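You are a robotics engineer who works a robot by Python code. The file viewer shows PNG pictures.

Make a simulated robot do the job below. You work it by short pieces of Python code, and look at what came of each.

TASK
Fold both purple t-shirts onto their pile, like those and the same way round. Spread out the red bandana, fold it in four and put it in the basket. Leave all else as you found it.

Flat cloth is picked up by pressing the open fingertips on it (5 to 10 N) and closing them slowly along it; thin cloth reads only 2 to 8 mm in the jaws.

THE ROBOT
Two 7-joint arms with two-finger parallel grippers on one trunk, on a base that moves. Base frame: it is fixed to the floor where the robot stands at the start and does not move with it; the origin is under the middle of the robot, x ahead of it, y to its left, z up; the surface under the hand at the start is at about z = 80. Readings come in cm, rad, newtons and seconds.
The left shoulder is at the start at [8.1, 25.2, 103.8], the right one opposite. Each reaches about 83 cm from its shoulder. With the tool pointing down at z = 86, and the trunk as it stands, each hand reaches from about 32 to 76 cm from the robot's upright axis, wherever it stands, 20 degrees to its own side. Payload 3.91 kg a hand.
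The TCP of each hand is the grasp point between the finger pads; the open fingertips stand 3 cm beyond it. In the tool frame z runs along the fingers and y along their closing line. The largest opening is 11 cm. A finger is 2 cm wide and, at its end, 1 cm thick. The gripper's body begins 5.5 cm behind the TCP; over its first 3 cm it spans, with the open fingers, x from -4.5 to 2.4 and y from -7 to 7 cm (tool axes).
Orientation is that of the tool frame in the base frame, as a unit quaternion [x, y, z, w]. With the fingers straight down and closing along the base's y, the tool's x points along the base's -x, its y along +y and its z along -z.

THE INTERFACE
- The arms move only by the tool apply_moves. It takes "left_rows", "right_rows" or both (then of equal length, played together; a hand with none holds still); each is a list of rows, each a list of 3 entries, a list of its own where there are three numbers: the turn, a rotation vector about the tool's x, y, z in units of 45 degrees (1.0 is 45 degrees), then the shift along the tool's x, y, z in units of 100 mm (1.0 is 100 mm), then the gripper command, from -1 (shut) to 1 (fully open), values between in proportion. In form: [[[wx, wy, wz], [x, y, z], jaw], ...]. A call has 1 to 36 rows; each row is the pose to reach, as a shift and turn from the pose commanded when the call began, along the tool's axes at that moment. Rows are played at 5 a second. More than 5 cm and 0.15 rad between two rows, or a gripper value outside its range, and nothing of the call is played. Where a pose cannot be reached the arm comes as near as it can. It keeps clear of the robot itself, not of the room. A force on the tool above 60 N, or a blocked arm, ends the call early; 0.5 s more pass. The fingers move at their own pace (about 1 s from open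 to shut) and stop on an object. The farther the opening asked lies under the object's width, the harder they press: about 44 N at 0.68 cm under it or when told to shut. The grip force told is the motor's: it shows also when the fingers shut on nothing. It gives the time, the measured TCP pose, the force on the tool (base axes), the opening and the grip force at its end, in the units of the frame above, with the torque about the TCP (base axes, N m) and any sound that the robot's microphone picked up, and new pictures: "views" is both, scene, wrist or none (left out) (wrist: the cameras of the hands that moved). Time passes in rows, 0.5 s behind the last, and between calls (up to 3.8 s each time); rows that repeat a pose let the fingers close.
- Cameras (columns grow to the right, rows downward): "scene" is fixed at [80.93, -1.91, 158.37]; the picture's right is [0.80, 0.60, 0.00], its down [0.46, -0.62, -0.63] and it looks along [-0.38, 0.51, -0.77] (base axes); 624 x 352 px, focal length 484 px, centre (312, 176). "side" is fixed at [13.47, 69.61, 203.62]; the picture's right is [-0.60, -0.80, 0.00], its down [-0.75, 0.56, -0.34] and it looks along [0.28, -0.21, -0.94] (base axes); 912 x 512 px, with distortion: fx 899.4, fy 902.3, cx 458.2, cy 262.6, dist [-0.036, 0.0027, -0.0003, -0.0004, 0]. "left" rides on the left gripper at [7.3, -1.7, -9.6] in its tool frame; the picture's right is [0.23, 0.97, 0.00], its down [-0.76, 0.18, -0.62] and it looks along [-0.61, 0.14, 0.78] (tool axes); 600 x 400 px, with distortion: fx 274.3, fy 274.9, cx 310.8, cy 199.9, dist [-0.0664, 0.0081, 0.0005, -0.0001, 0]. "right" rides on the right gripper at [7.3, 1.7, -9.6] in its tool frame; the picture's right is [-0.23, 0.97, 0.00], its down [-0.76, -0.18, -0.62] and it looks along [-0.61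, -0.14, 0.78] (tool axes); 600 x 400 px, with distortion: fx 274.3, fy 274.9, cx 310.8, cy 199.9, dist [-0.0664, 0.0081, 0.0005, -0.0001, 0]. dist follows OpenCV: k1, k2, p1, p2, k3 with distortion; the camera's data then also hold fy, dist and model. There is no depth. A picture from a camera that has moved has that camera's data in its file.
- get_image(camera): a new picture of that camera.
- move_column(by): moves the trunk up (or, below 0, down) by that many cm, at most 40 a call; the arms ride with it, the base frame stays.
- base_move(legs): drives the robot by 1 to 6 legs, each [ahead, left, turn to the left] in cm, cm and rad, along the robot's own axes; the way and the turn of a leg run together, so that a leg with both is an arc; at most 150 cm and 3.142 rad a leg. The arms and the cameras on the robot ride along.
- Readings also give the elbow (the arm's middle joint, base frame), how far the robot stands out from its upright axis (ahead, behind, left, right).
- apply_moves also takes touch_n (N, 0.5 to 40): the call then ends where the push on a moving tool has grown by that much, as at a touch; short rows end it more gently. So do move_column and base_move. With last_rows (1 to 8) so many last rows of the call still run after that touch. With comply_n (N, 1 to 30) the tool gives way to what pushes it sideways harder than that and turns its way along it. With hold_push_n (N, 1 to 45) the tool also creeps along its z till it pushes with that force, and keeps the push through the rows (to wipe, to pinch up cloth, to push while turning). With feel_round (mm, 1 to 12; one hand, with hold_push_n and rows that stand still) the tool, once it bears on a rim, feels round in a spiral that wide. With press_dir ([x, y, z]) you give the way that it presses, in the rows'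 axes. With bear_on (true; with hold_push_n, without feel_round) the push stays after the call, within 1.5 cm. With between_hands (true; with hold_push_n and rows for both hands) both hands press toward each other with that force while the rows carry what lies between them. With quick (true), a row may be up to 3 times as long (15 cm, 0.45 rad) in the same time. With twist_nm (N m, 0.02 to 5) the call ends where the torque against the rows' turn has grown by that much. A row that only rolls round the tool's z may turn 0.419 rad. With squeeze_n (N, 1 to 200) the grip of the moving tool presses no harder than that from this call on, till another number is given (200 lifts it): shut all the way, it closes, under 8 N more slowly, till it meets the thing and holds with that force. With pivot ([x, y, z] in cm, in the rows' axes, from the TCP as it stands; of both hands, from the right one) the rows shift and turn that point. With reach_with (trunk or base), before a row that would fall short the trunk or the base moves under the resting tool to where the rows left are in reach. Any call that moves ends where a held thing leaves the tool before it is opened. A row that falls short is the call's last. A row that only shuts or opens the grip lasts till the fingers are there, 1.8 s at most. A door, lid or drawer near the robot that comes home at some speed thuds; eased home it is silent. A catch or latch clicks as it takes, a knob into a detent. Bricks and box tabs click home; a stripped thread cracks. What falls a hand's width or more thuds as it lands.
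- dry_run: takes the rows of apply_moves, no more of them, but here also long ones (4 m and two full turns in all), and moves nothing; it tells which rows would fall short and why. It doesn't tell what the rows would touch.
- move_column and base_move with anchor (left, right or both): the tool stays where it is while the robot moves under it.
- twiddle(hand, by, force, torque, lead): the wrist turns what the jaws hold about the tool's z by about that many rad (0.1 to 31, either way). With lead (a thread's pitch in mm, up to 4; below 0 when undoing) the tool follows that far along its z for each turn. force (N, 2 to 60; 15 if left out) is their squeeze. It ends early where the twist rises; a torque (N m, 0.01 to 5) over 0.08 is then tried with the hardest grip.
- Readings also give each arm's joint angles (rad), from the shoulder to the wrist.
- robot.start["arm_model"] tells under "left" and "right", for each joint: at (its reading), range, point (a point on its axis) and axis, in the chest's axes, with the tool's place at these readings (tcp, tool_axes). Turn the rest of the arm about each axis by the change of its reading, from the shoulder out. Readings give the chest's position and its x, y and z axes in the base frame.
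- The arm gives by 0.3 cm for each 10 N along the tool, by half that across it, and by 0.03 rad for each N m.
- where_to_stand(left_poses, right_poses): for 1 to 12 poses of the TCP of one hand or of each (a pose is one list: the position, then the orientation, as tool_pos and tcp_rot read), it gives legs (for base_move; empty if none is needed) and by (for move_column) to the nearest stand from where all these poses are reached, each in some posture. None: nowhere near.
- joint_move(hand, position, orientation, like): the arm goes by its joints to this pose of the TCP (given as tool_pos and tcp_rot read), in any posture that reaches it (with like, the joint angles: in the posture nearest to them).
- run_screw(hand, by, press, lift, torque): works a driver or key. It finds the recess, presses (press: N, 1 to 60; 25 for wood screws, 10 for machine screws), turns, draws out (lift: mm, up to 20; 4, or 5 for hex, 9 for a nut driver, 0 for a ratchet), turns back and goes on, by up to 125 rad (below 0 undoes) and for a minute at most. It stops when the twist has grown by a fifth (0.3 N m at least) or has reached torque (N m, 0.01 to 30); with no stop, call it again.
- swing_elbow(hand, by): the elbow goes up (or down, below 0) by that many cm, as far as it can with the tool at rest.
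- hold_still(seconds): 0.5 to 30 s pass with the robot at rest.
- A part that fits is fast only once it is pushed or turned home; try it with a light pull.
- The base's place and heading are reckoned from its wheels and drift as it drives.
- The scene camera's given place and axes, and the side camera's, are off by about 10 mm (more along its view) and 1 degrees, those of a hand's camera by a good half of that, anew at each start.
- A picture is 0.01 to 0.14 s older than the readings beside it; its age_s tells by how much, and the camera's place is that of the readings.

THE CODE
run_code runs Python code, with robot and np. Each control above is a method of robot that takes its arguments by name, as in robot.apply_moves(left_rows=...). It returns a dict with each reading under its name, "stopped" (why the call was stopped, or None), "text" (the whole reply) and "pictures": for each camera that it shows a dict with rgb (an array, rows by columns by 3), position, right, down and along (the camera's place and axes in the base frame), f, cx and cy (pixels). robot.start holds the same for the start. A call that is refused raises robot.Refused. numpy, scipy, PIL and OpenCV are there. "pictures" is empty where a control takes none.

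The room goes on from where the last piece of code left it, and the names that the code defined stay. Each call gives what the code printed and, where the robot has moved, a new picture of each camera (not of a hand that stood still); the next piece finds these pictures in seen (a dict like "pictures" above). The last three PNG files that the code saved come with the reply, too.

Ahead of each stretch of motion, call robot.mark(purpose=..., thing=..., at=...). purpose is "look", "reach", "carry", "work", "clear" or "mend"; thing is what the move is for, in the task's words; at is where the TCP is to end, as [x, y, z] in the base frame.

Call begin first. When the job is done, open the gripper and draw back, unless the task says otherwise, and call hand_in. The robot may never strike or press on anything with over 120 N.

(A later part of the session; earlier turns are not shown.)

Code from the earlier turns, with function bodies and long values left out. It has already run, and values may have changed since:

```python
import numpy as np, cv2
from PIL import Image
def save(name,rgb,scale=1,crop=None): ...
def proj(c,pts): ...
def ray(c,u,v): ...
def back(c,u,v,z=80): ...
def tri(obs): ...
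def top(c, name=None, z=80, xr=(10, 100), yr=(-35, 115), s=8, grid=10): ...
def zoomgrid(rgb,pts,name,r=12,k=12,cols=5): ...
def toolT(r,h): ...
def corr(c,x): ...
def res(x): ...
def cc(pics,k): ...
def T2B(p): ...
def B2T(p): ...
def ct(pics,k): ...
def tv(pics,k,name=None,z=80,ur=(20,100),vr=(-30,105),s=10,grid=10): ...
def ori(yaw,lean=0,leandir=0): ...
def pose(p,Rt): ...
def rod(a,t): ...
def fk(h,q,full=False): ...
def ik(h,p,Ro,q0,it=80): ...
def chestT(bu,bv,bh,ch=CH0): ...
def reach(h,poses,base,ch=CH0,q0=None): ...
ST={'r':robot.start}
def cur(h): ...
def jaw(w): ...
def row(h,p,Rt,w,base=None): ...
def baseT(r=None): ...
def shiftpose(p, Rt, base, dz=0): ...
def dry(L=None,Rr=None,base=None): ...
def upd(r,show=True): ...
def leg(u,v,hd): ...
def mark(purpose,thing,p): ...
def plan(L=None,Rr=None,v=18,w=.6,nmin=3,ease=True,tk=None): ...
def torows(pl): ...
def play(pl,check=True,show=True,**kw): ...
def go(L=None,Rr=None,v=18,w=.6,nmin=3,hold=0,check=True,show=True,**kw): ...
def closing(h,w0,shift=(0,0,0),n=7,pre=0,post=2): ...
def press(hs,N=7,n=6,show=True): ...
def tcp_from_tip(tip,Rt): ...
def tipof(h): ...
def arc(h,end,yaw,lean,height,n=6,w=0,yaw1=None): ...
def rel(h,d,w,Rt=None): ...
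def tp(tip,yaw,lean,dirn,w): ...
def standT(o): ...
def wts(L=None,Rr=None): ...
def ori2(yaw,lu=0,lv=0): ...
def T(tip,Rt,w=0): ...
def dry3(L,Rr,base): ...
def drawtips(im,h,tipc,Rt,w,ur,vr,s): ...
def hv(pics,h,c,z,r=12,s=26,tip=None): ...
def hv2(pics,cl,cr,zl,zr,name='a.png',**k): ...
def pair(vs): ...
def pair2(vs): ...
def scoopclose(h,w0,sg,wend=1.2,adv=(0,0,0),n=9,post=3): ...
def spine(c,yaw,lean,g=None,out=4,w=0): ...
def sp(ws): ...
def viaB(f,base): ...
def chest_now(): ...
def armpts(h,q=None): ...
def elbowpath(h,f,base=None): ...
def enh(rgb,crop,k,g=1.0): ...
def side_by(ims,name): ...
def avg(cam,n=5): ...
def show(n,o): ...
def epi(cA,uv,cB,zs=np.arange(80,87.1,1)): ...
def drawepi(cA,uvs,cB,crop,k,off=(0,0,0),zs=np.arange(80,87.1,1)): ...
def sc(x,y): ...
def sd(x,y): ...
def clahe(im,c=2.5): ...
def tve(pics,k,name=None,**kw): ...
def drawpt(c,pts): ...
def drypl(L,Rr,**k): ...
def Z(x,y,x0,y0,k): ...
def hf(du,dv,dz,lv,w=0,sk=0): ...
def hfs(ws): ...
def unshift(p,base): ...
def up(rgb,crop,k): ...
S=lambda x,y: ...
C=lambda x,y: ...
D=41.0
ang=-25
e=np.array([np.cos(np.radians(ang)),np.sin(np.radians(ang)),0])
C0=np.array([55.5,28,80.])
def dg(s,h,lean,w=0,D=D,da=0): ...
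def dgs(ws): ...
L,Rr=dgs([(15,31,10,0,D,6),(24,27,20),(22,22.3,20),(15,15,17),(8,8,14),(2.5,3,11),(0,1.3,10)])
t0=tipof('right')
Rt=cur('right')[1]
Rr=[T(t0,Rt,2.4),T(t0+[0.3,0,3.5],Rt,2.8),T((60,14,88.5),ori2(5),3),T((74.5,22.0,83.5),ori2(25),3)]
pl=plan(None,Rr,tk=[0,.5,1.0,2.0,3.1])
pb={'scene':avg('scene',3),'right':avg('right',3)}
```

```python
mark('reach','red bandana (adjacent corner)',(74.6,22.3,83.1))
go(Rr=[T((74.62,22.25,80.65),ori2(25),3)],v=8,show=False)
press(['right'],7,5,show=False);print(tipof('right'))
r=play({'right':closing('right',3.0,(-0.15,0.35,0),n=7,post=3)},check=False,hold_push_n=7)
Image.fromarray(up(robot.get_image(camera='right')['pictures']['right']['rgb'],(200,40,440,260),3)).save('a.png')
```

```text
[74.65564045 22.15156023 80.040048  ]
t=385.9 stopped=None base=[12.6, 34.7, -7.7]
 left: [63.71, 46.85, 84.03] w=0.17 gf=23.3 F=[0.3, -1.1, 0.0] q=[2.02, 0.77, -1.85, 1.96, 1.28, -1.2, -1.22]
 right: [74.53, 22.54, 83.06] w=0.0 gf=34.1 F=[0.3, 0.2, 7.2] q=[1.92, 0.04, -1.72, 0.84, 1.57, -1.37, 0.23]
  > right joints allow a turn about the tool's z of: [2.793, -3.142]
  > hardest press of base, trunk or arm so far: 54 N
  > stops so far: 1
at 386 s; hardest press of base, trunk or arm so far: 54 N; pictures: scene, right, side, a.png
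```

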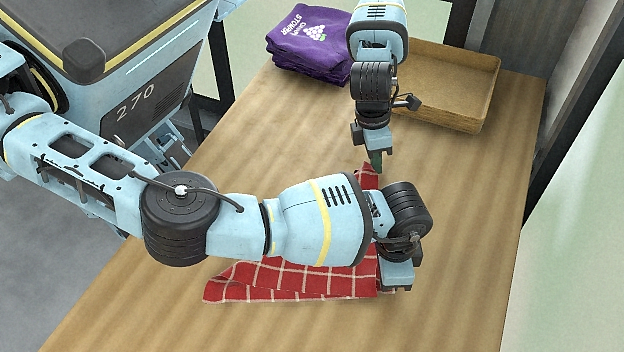

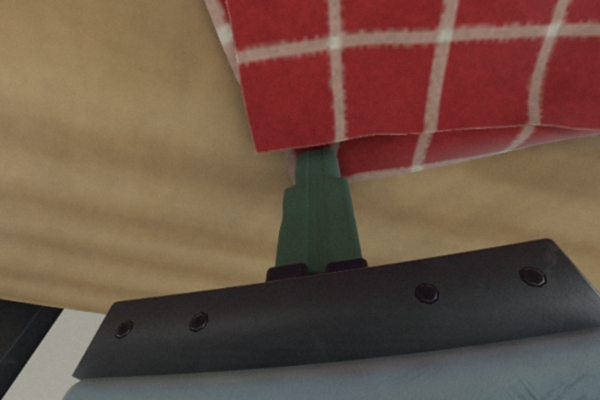

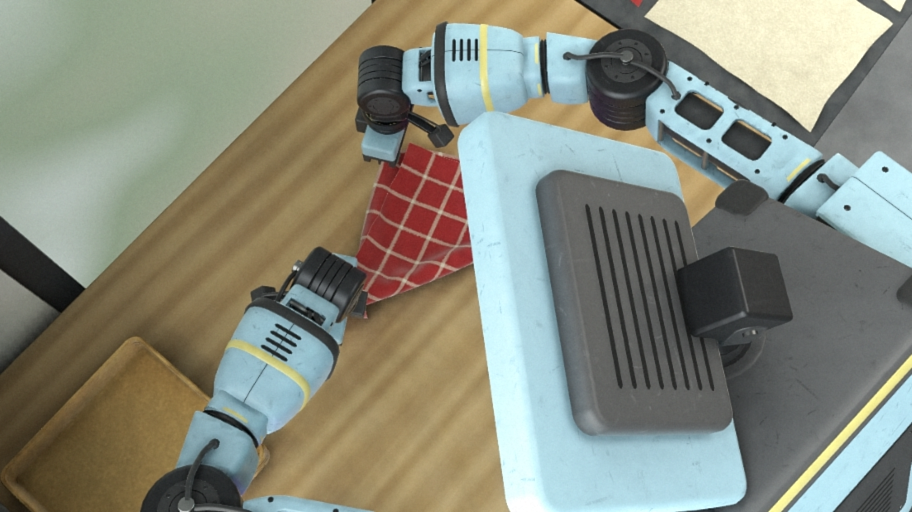

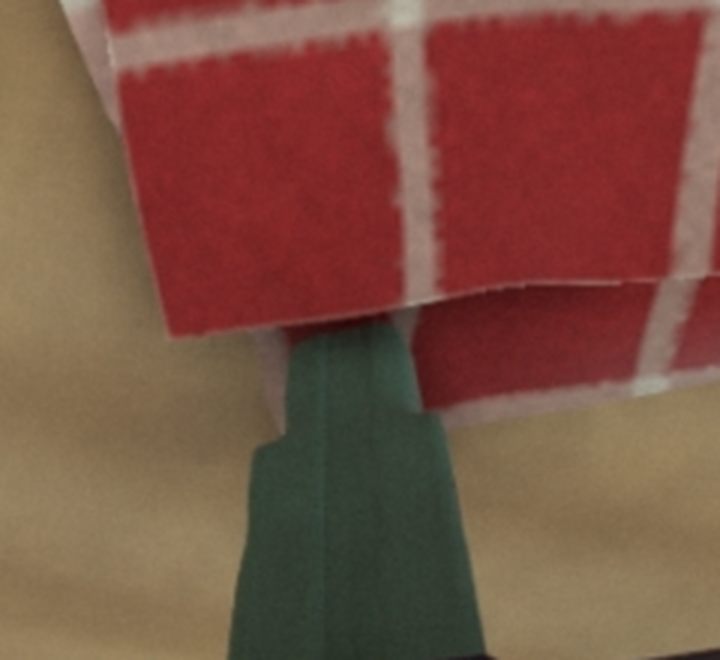

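```python
print(ST['r']['right_moment'],ST['r'].get('right_mean force'))
mark('mend','red bandana (adjacent corner)',(74.3,24,85.5))
go(Rr=[T((74.6,22.6,81.2),ori2(25),0),T((74.2,24.0,82.5),ori2(25),4.4)],v=8,hold=1)
pb={'scene':avg('scene',3),'right':avg('right',3),'side':avg('side',3)}
Image.fromarray(np.hstack([hv(pb,'right',(73,24),80.2,r=8,s=40),hv(pb,'side',(73,24),80.2,r=8,s=40)])).save('a.png')
print(ST['r']['right_moment'])
```

```text
[0.05, 0.01, 0.03] [0.4, 0.46, 6.96]
t=387.1 stopped=None base=[12.6, 34.7, -7.7]
 left: [63.74, 46.85, 84.03] w=0.17 gf=23.1 F=[0.2, -0.7, 0.1] q=[2.02, 0.77, -1.85, 1.96, 1.28, -1.2, -1.22]
 right: [74.19, 23.97, 85.14] w=4.36 gf=0.0 F=[0.3, 0.0, -0.3] q=[1.95, 0.02, -1.69, 0.85, 1.58, -1.42, 0.26]
  > right joints allow a turn about the tool's z of: [2.618, -3.142]
  > hardest press of base, trunk or arm so far: 54 N
  > stops so far: 1
Traceback (most recent call last):
  File "code168", line 5, in <module>
    Image.fromarray(np.hstack([hv(pb,'right',(73,24),80.2,r=8,s=40),hv(pb,'side',(73,24),80.2,r=8,s=40)])).save('a.png')
                                                                    ~~^^^^^^^^^^^^^^^^^^^^^^^^^^^^^^^^^
  File "code36", line 9, in hv
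    drawtips(im,h,tipof(h) if tip is None else tip,cur(h)[1],WJ[h],ur,vr,s);return im
                  ~~~~~^^^
  File "code19", line 4, in tipof
    p,Rt=cur(h);return p+3*Rt.apply([0,0,1])
         ~~~^^^
  File "code9", line 6, in cur
    r=ST['r'];return B2T(r[h+'_tool_pos']),RT.inv()*R.from_quat(r[h+'_tcp_rot'])
                         ~^^^^^^^^^^^^^^^
KeyError: 'side_tool_pos'
at 387 s; hardest press of base, trunk or arm so far: 54 N; pictures: scene, right, side
```

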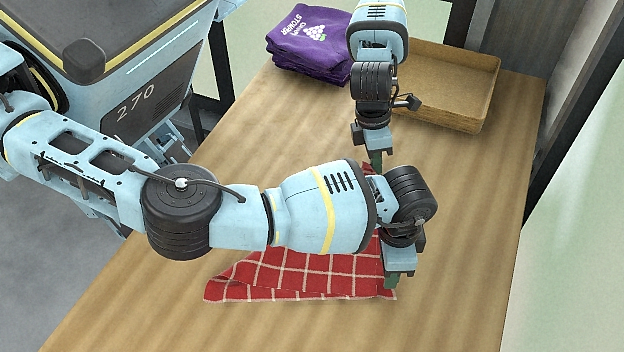

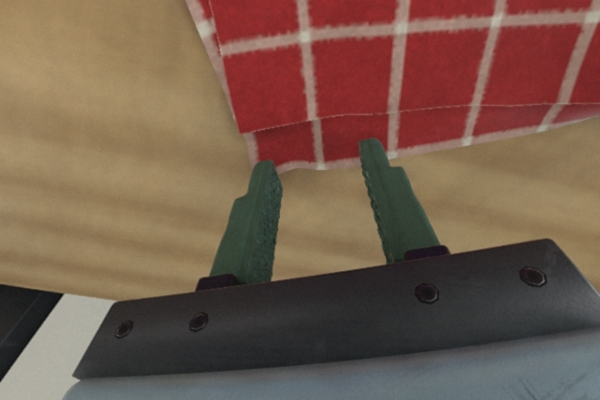

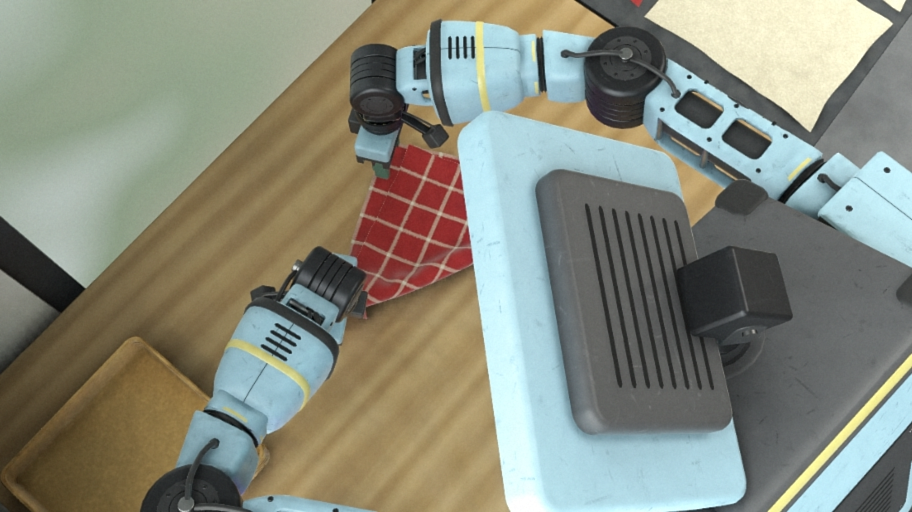

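```python
Image.fromarray(hv(pb,'right',(73,24),80.2,r=8,s=48)).save('a.png')
print(ST['r']['right_moment'])
Image.fromarray(up(pb['right']['rgb'],(200,80,440,220),5)).save('b.png')
```

```text
[0.01, 0.05, 0.02]
at 387 s; hardest press of base, trunk or arm so far: 54 N; pictures: a.png, b.png
```

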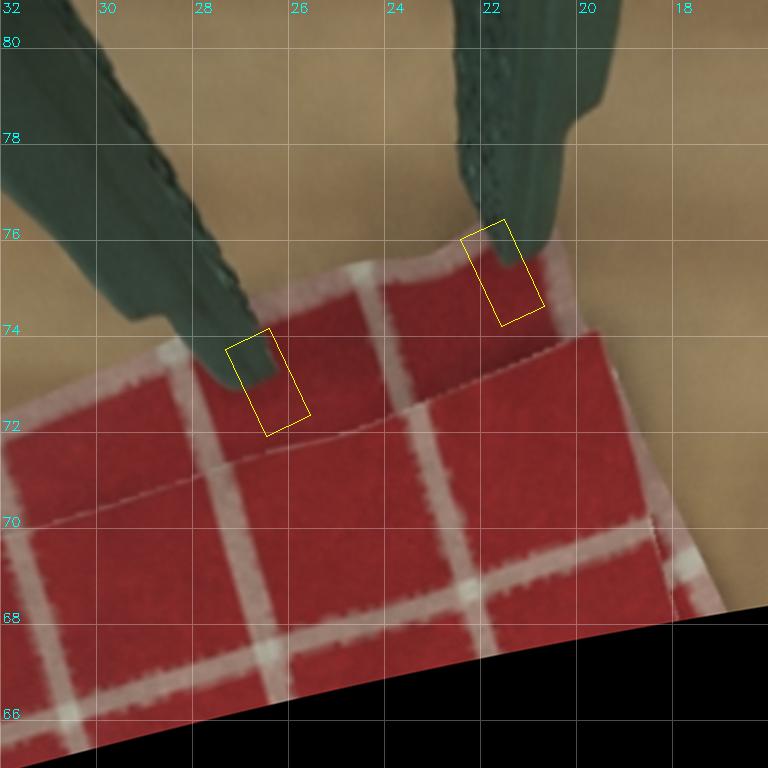

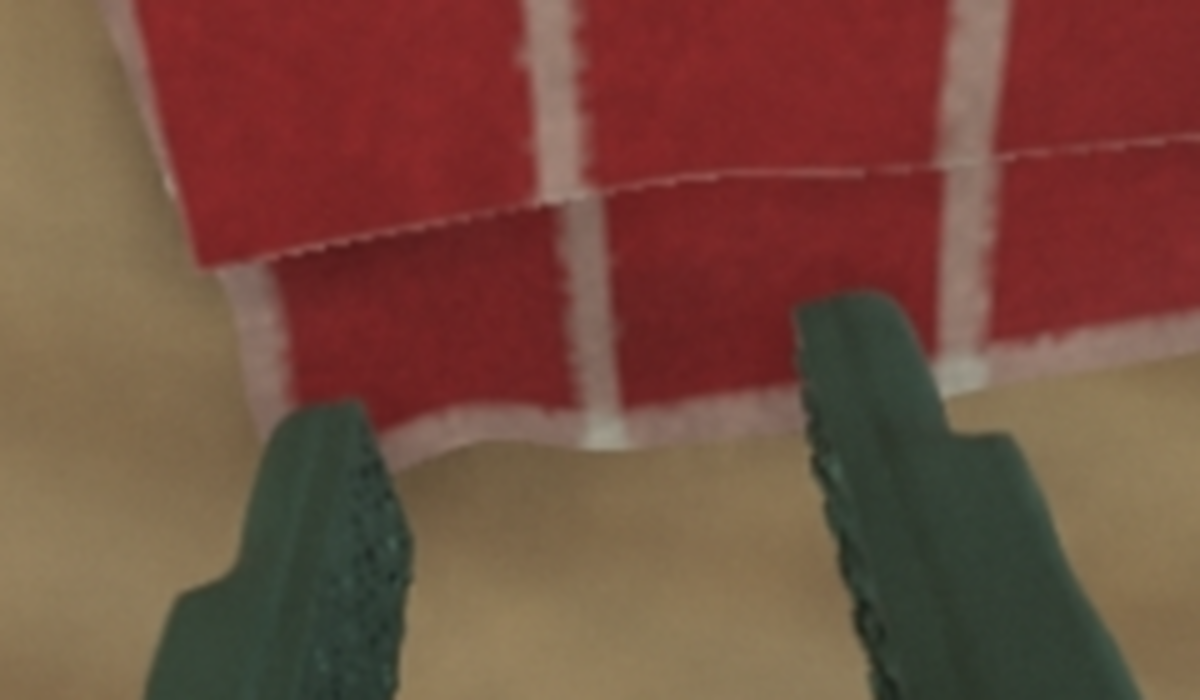

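```python
m0=np.array(ST['r']['right_moment'])
go(Rr=[T((74.55,23.5,80.55),ori2(24),4.6)],v=8,show=False)
r=press(['right'],7,6);print(tipof('right'))
m=B2T(np.array(r['right_moment'])-m0);Rt=cur('right')[1];print('moment tool axes',Rt.inv().apply(m).round(3),'force',Rt.inv().apply(B2T(r['right_mean force'])).round(2))
Image.fromarray(up(robot.get_image(camera='right')['pictures']['right']['rgb'],(200,80,440,220),5)).save('a.png')
```

```text
t=389.4 stopped=None base=[12.6, 34.7, -7.6]
 left: [63.69, 46.86, 84.01] w=0.17 gf=23.1 F=[0.0, -0.7, 0.3] q=[2.02, 0.77, -1.85, 1.96, 1.28, -1.2, -1.22]
 right: [74.57, 23.53, 83.06] w=4.59 gf=0.0 F=[-0.4, 0.3, 5.6] q=[1.91, 0.01, -1.69, 0.79, 1.56, -1.39, 0.25]
  > right joints allow a turn about the tool's z of: [2.793, -3.142]
  > hardest press of base, trunk or arm so far: 54 N
  > stops so far: 1
[74.56790944 23.52690957 80.060006  ]
moment tool axes [ 0.028 -0.004  0.   ] force [ 0.02 -0.15 -4.57]
at 390 s; hardest press of base, trunk or arm so far: 54 N; pictures: scene, right, side, a.png
```

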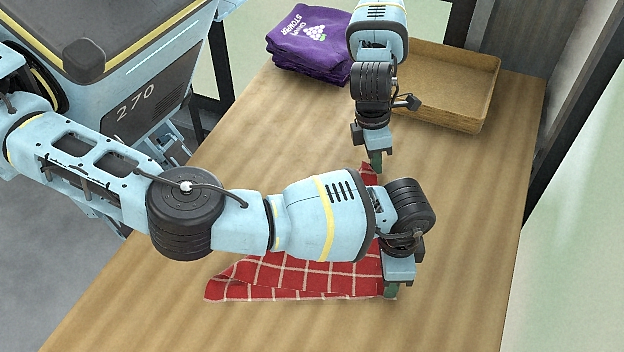

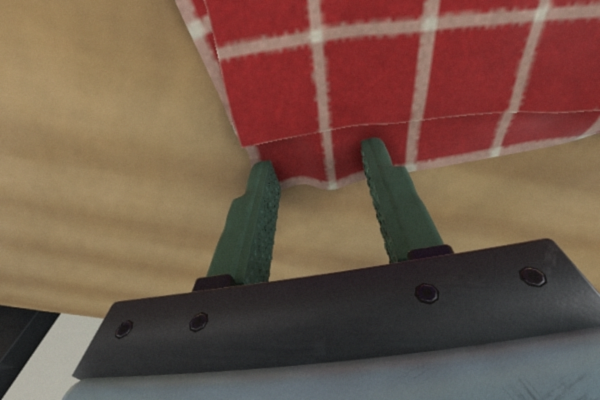

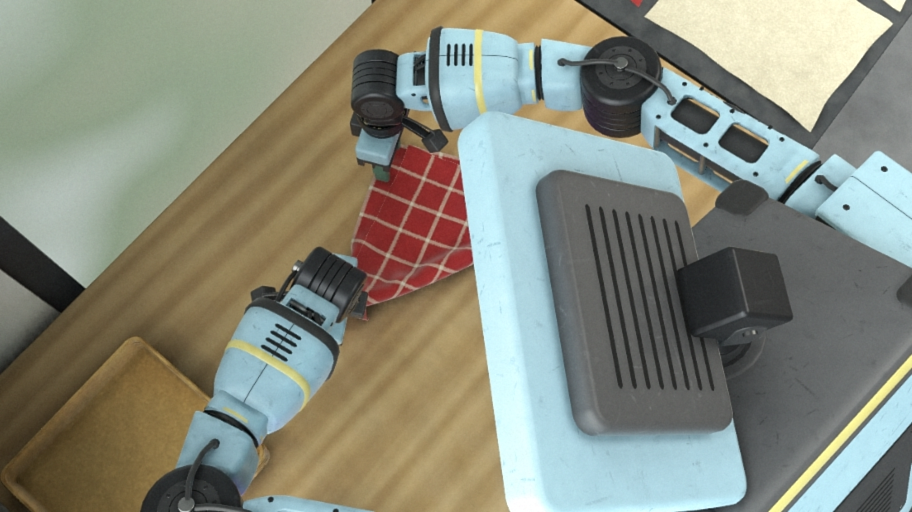

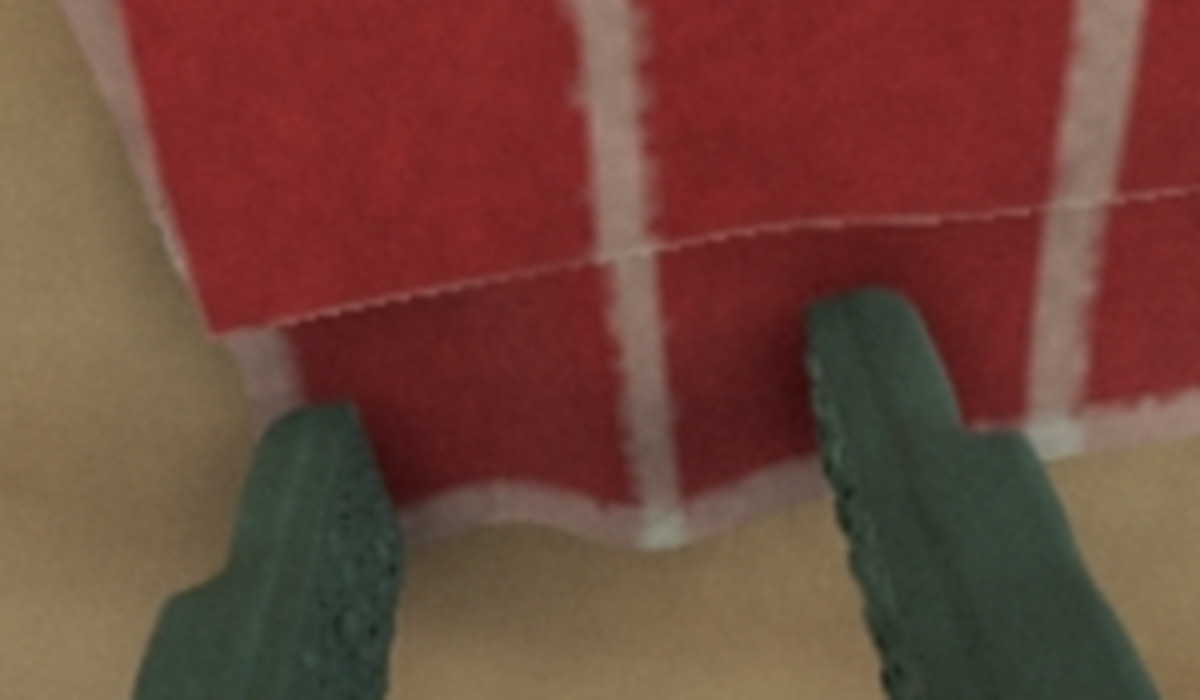

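```python
r=play({'right':closing('right',4.6,(0,0,0),n=10,post=3)},check=False,hold_push_n=7)
Image.fromarray(up(robot.get_image(camera='right')['pictures']['right']['rgb'],(200,40,440,260),3)).save('a.png')
```

```text
t=394.5 stopped=None base=[12.6, 34.7, -7.7]
 left: [63.79, 46.7, 84.01] w=0.17 gf=23.4 F=[2.8, -6.0, -0.6] q=[2.02, 0.77, -1.85, 1.96, 1.28, -1.2, -1.21]
 right: [74.44, 23.86, 83.07] w=0.2 gf=44.0 F=[-3.5, 4.9, 6.2] q=[1.91, 0.01, -1.68, 0.8, 1.56, -1.38, 0.24]
  > right joints allow a turn about the tool's z of: [2.618, -3.142]
  > hardest press of base, trunk or arm so far: 54 N
  > stops so far: 1
at 395 s; hardest press of base, trunk or arm so far: 54 N; pictures: scene, right, side, a.png
```

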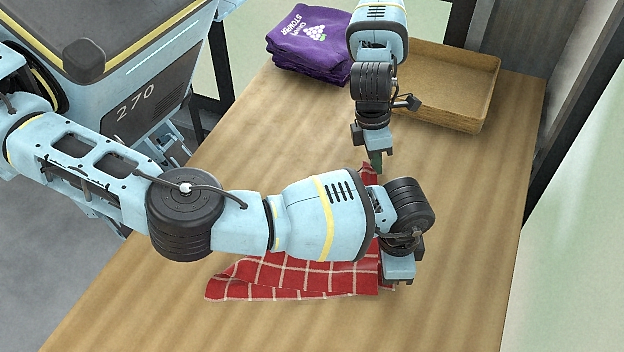

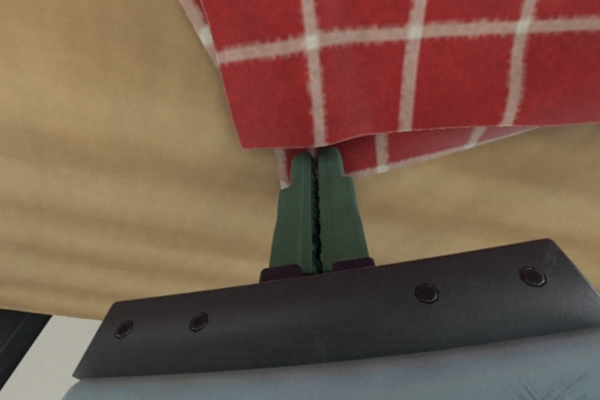

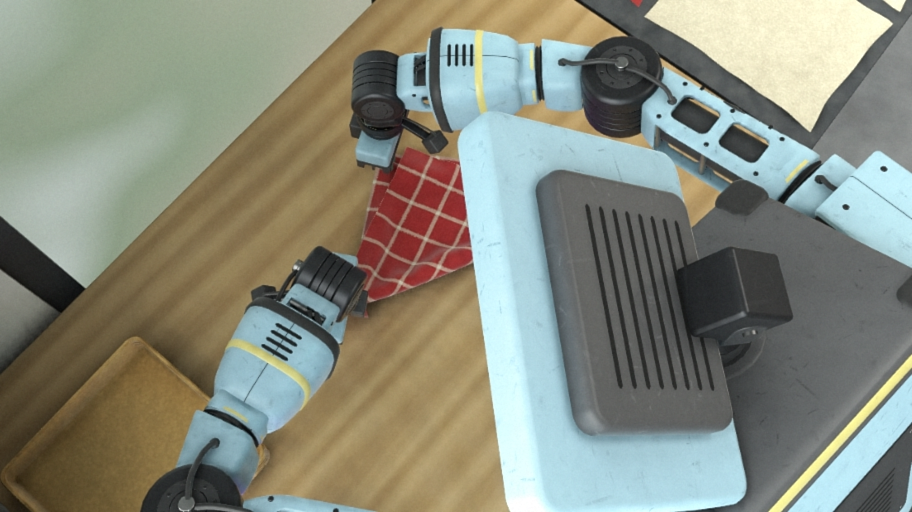

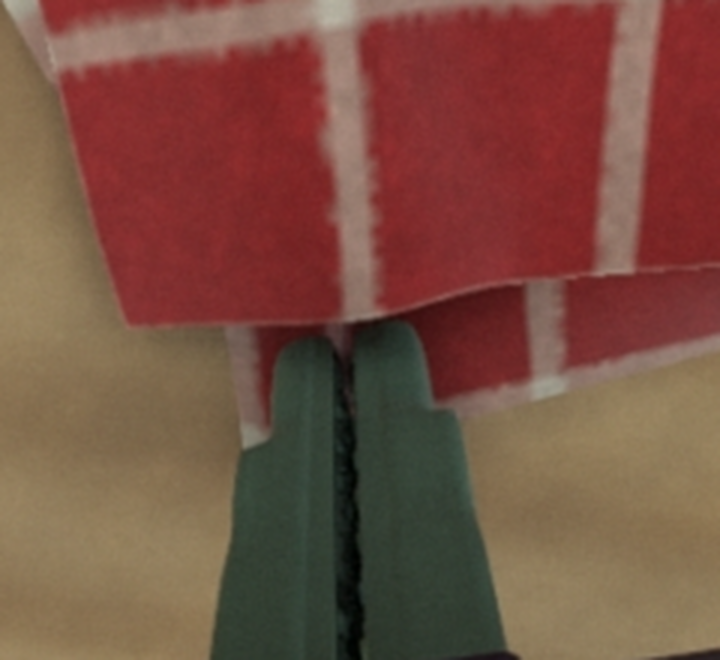

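```python
DE=24.7
def ed(c,hd,lean,w=0,D=None):
    D=D or DE;f=np.array([-np.sin(np.radians(hd)),np.cos(np.radians(hd)),0]);c=np.array(c,float)
    return tp(c+f*D/2+[0,0,-.25],-175+hd,lean,hd,w),tp(c-f*D/2+[0,0,.2],hd,lean,hd,w)
def eds(ws):
    a=[ed(*w) for w in ws];return [x[0] for x in a],[x[1] for x in a]
for x0,l0,l1 in [(34,20,0),(36,15,-8),(38,10,-12),(40,5,-15)]:
    SB=(5,25,0);u0=SB[0]+x0
    L,Rr=eds([((u0,25,114.5),0,l0),((u0+2.5,25,110.5),0,l0),((u0+10,25,103),0,l0*.7),((u0+20,25,93),0,(l0+l1)/2),((u0+29,25,84.3),0,l1*.8),((u0+33,25,81.2),0,l1)])
    print(x0,l0,l1,dry3(L,Rr,SB)[:330].replace('\n',' | '))
```

```text
34 20 0 every row is in reach
36 15 -8 every row is in reach
38 10 -12 every row is in reach
40 5 -15 every row is in reach
at 395 s; hardest press of base, trunk or arm so far: 54 N; pictures: scene, side
```

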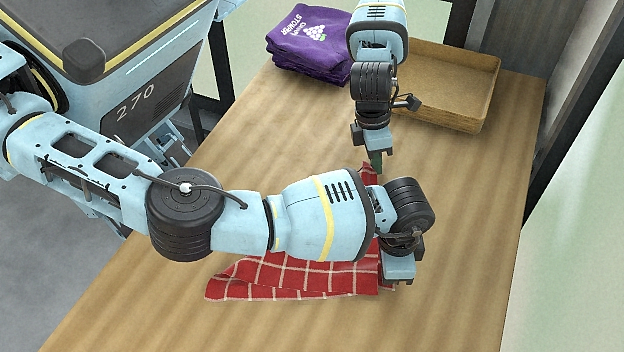

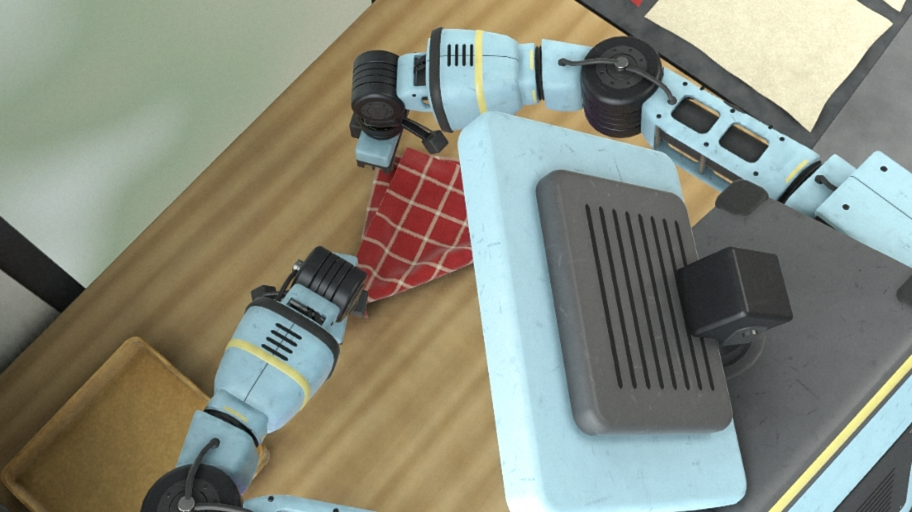

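```python
SB=(5,25,0)
L,Rr=eds([((69,35.3,82.5),25,0),((67,35.2,91),22,2),((61,34,104),12,6),((54,32,113.5),0,10)])
Le,Re=eds([((41,25,116),0,14)])
L+=viaB(Le,SB);Rr+=viaB(Re,SB)
print(drypl(L,Rr))
mark('work','red bandana (spread)',(41.7,37.3,118.7))
go(L=L,Rr=Rr,v=16,hold=2)
pb={'scene':avg('scene',3)}
Image.fromarray(up(pb['scene']['rgb'],(100,0,450,330),3)).save('a.png')
```

```text
every row is in reach
t=398.5 stopped=None base=[12.5, 34.7, -7.7]
 left: [50.73, 41.95, 118.69] w=0.17 gf=23.0 F=[-0.4, -3.7, -0.1] q=[2.56, 0.55, -1.43, 1.81, 2.35, -1.88, -1.62]
 right: [47.28, 17.91, 118.68] w=0.17 gf=44.1 F=[0.5, 3.4, 0.1] q=[2.63, 0.56, -1.52, 1.82, 2.38, -1.84, 1.4]
  > left joints allow a turn about the tool's z of: [1.396, -4.887]
  > right joints allow a turn about the tool's z of: [1.745, -4.538]
  > hardest press of base, trunk or arm so far: 54 N
  > stops so far: 1
at 399 s; hardest press of base, trunk or arm so far: 54 N; pictures: scene, right, left, side, a.png
```

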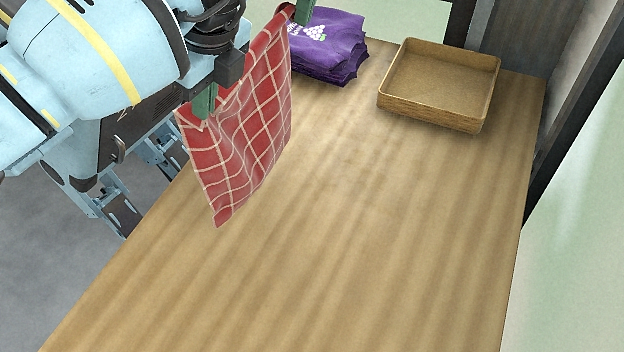

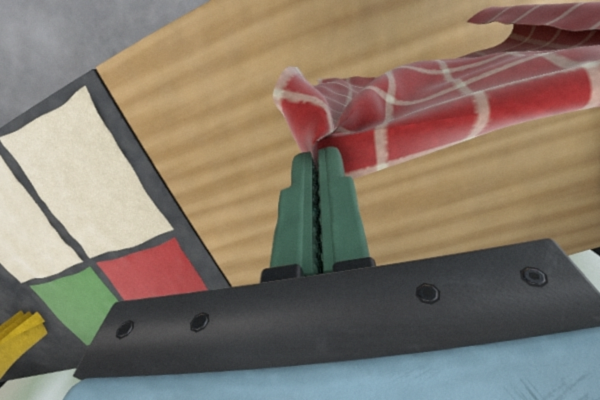

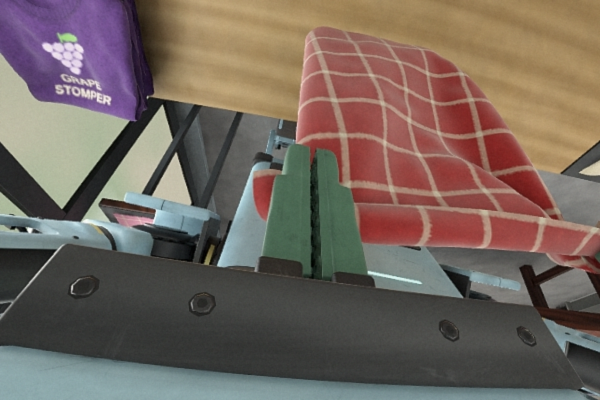

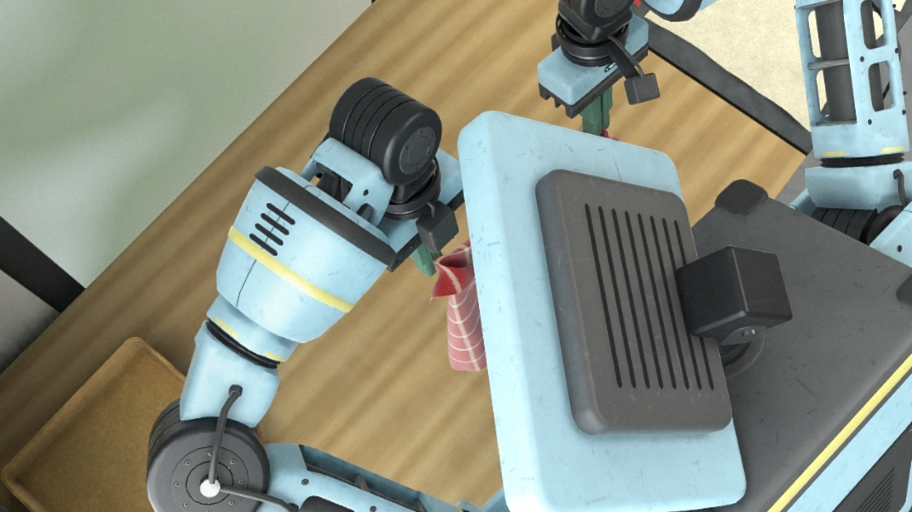

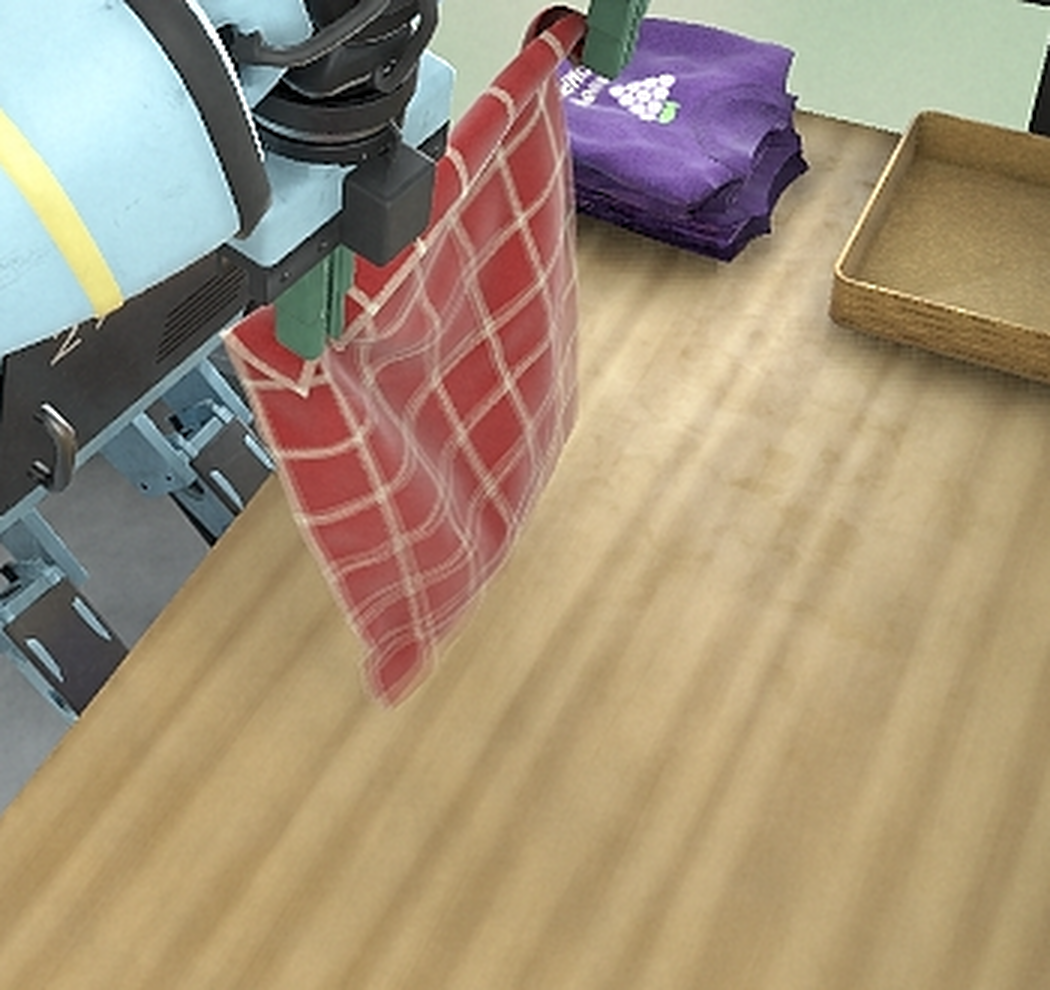

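```python
pb={'scene':avg('scene',4),'side':avg('side',3),'right':avg('right',3),'left':avg('left',3)}
Image.fromarray(up(pb['scene']['rgb'],(150,0,330,240),4)).save('a.png')
side_by([up(pb['right']['rgb'],(260,0,600,200),3),up(pb['side']['rgb'],(410,220,510,390),4)],'b.png')
Image.fromarray(up(pb['left']['rgb'],(230,10,600,290),3)).save('c.png')
```

```text
at 402 s; hardest press of base, trunk or arm so far: 54 N; pictures: a.png, b.png, c.png
```

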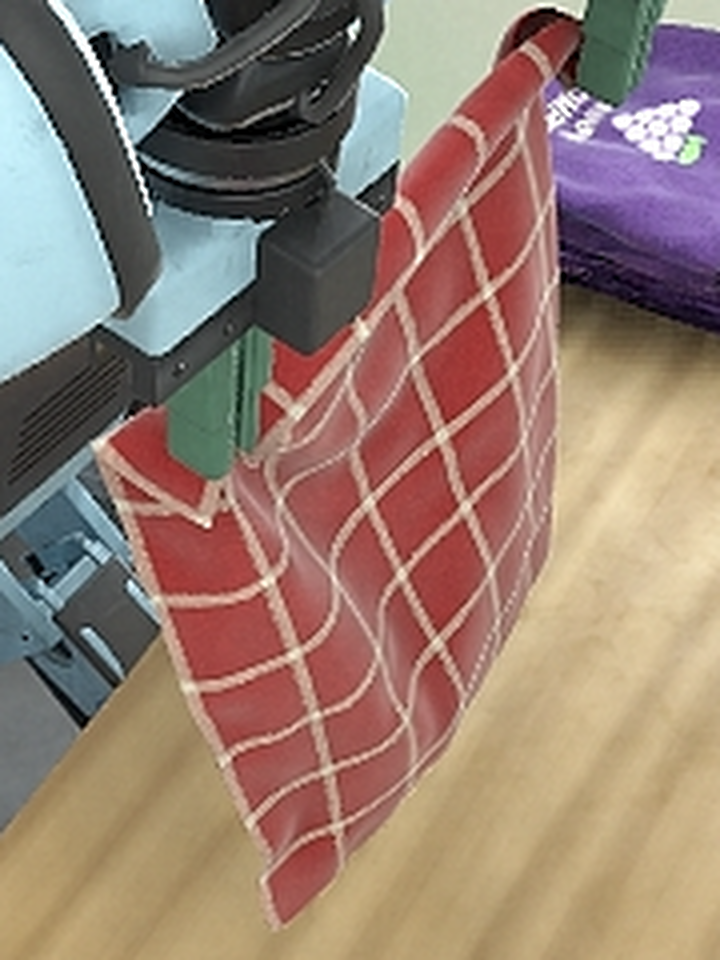

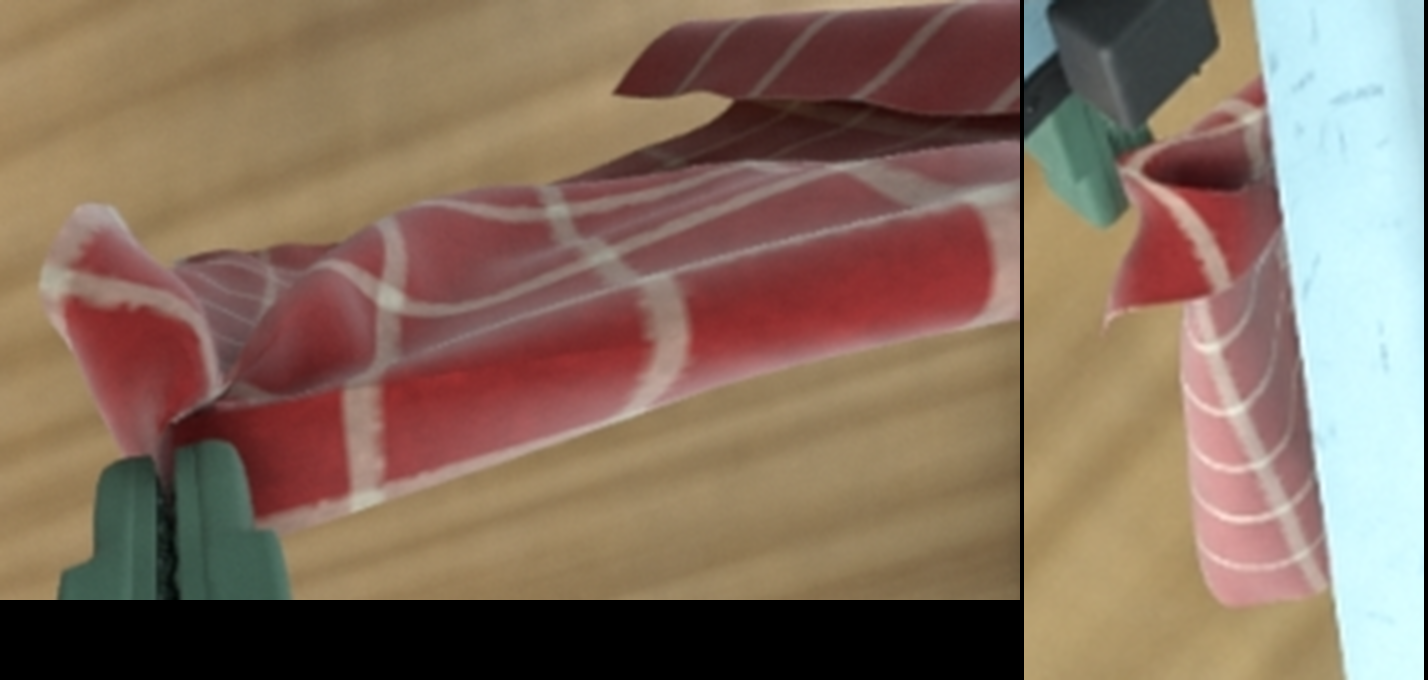

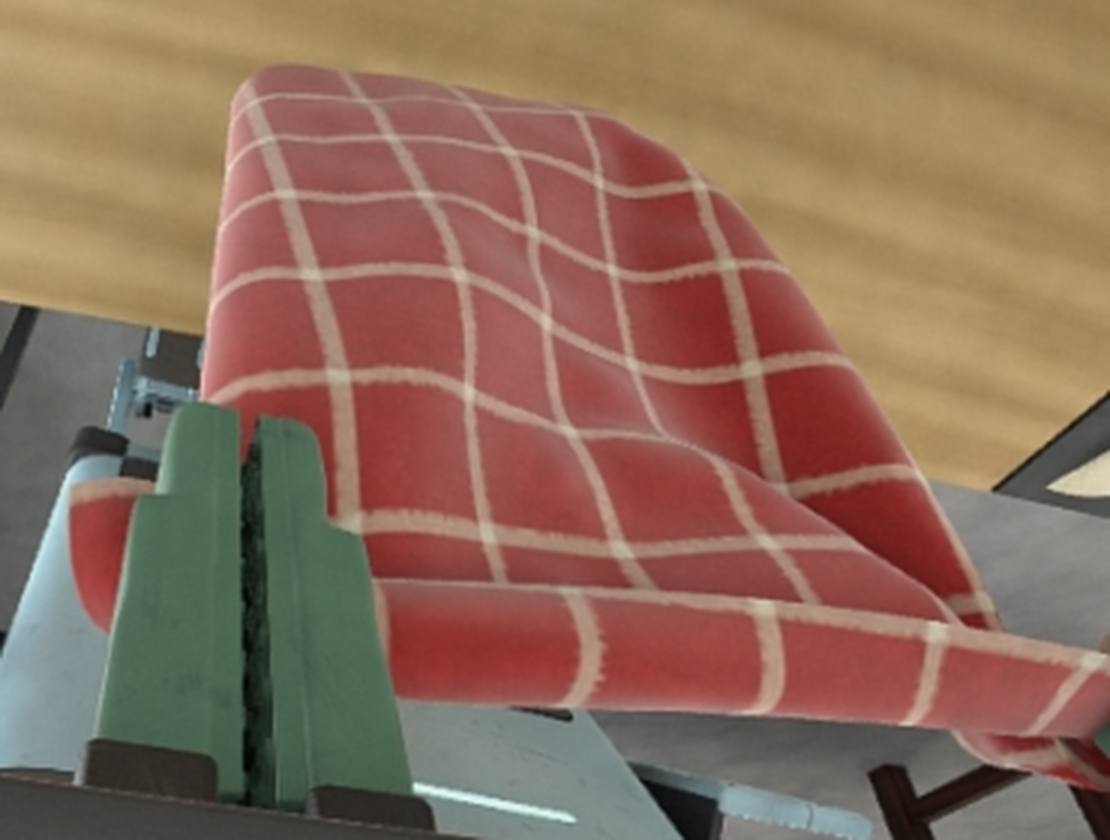

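```python
tl,tr=tipof('left'),tipof('right');d=(tr-tl)/np.linalg.norm(tr-tl);Rl=cur('left')[1]
hd=baseT()[2]
L=[tp(tl+d*0.9,-175+hd-25,4,hd,0),tp(tl+d*1.6,-175+hd-55,-4,hd,0)]
Rr=[tp(tr,hd,9,hd,0),tp(tr,hd,4,hd,0)]
print(drypl(L,Rr))
mark('mend','red bandana (curled side)',L[-1][0])
go(L=L,Rr=Rr,v=10,w=.7,hold=5)
pb={'scene':avg('scene',2),'right':avg('right',2)}
Image.fromarray(up(pb['scene']['rgb'],(150,0,330,240),4)).save('a.png')
```

```text
left hand would fall short: row 4, 5, 6, 7, 8, 9, 10 (row 4: the arm would meet the robot's body; short by 0.2 cm and 0.087 rad; the last pose is in reach with the trunk moved by 5.0 cm; with reach_with the robot looks for a place from which the rows are in re
DRY: left hand would fall short: row 4, 5, 6, 7, 8, 9, 10, 11, 12, 13, 14 (row 4: the arm would meet the robot's body; short by 0.3 cm and 0.14 rad; the last pose is in reach with the trunk moved by 5.0 cm; with reach_with the robot looks for a place from which the rows are in reach)
Traceback (most recent call last):
  File "code175", line 7, in <module>
    go(L=L,Rr=Rr,v=10,w=.7,hold=5)
    ~~^^^^^^^^^^^^^^^^^^^^^^^^^^^^
  File "code15", line 46, in go
    return play(pl,check,show,**kw)
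  File "code15", line 35, in play
    print('DRY:',d['text']); raise RuntimeError('not in reach')
                             ^^^^^^^^^^^^^^^^^^^^^^^^^^^^^^^^^^
RuntimeError: not in reach
at 402 s; hardest press of base, trunk or arm so far: 54 N; pictures: scene, side
```

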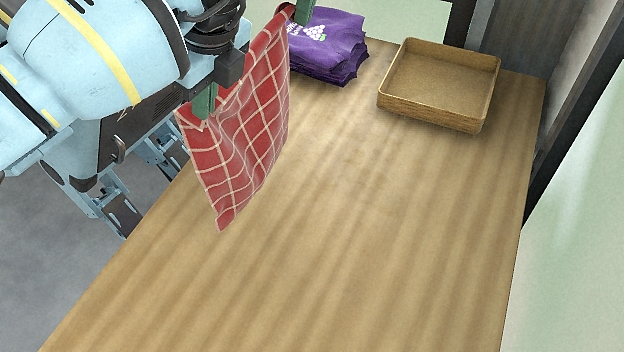

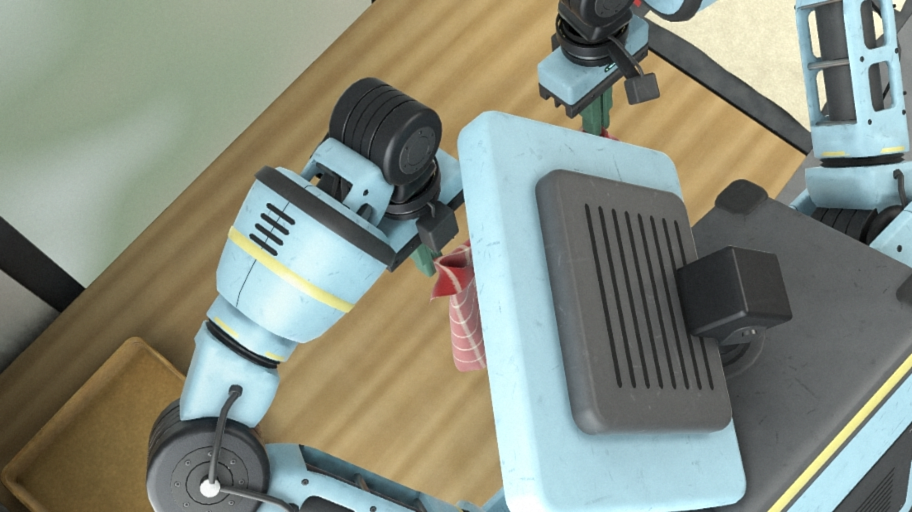

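```python
L=[tp(tl+d*0.9,-175+hd-25,14,hd,0),tp(tl+d*1.6,-175+hd-55,14,hd,0)]
print(drypl(L,None))
go(L=L,v=10,w=.8,hold=5)
pb={'scene':avg('scene',2),'right':avg('right',2)}
side_by([up(pb['scene']['rgb'],(150,0,330,240),3),up(pb['right']['rgb'],(260,0,600,200),3)],'a.png')
```

```text
every row is in reach
t=404.8 stopped=None base=[12.6, 34.7, -7.7]
 left: [50.5, 40.38, 118.68] w=0.17 gf=23.5 F=[-0.2, -4.4, -0.1] q=[2.48, 0.49, -1.34, 1.79, 2.32, -1.92, -2.51]
 right: [47.26, 17.93, 118.68] w=0.17 gf=43.7 F=[0.5, 4.1, -0.1] q=[2.63, 0.56, -1.52, 1.82, 2.38, -1.84, 1.4]
  > left joints allow a turn about the tool's z of: [0.524, -5.76]
  > hardest press of base, trunk or arm so far: 54 N
  > stops so far: 1
at 406 s; hardest press of base, trunk or arm so far: 54 N; pictures: scene, left, side, a.png
```

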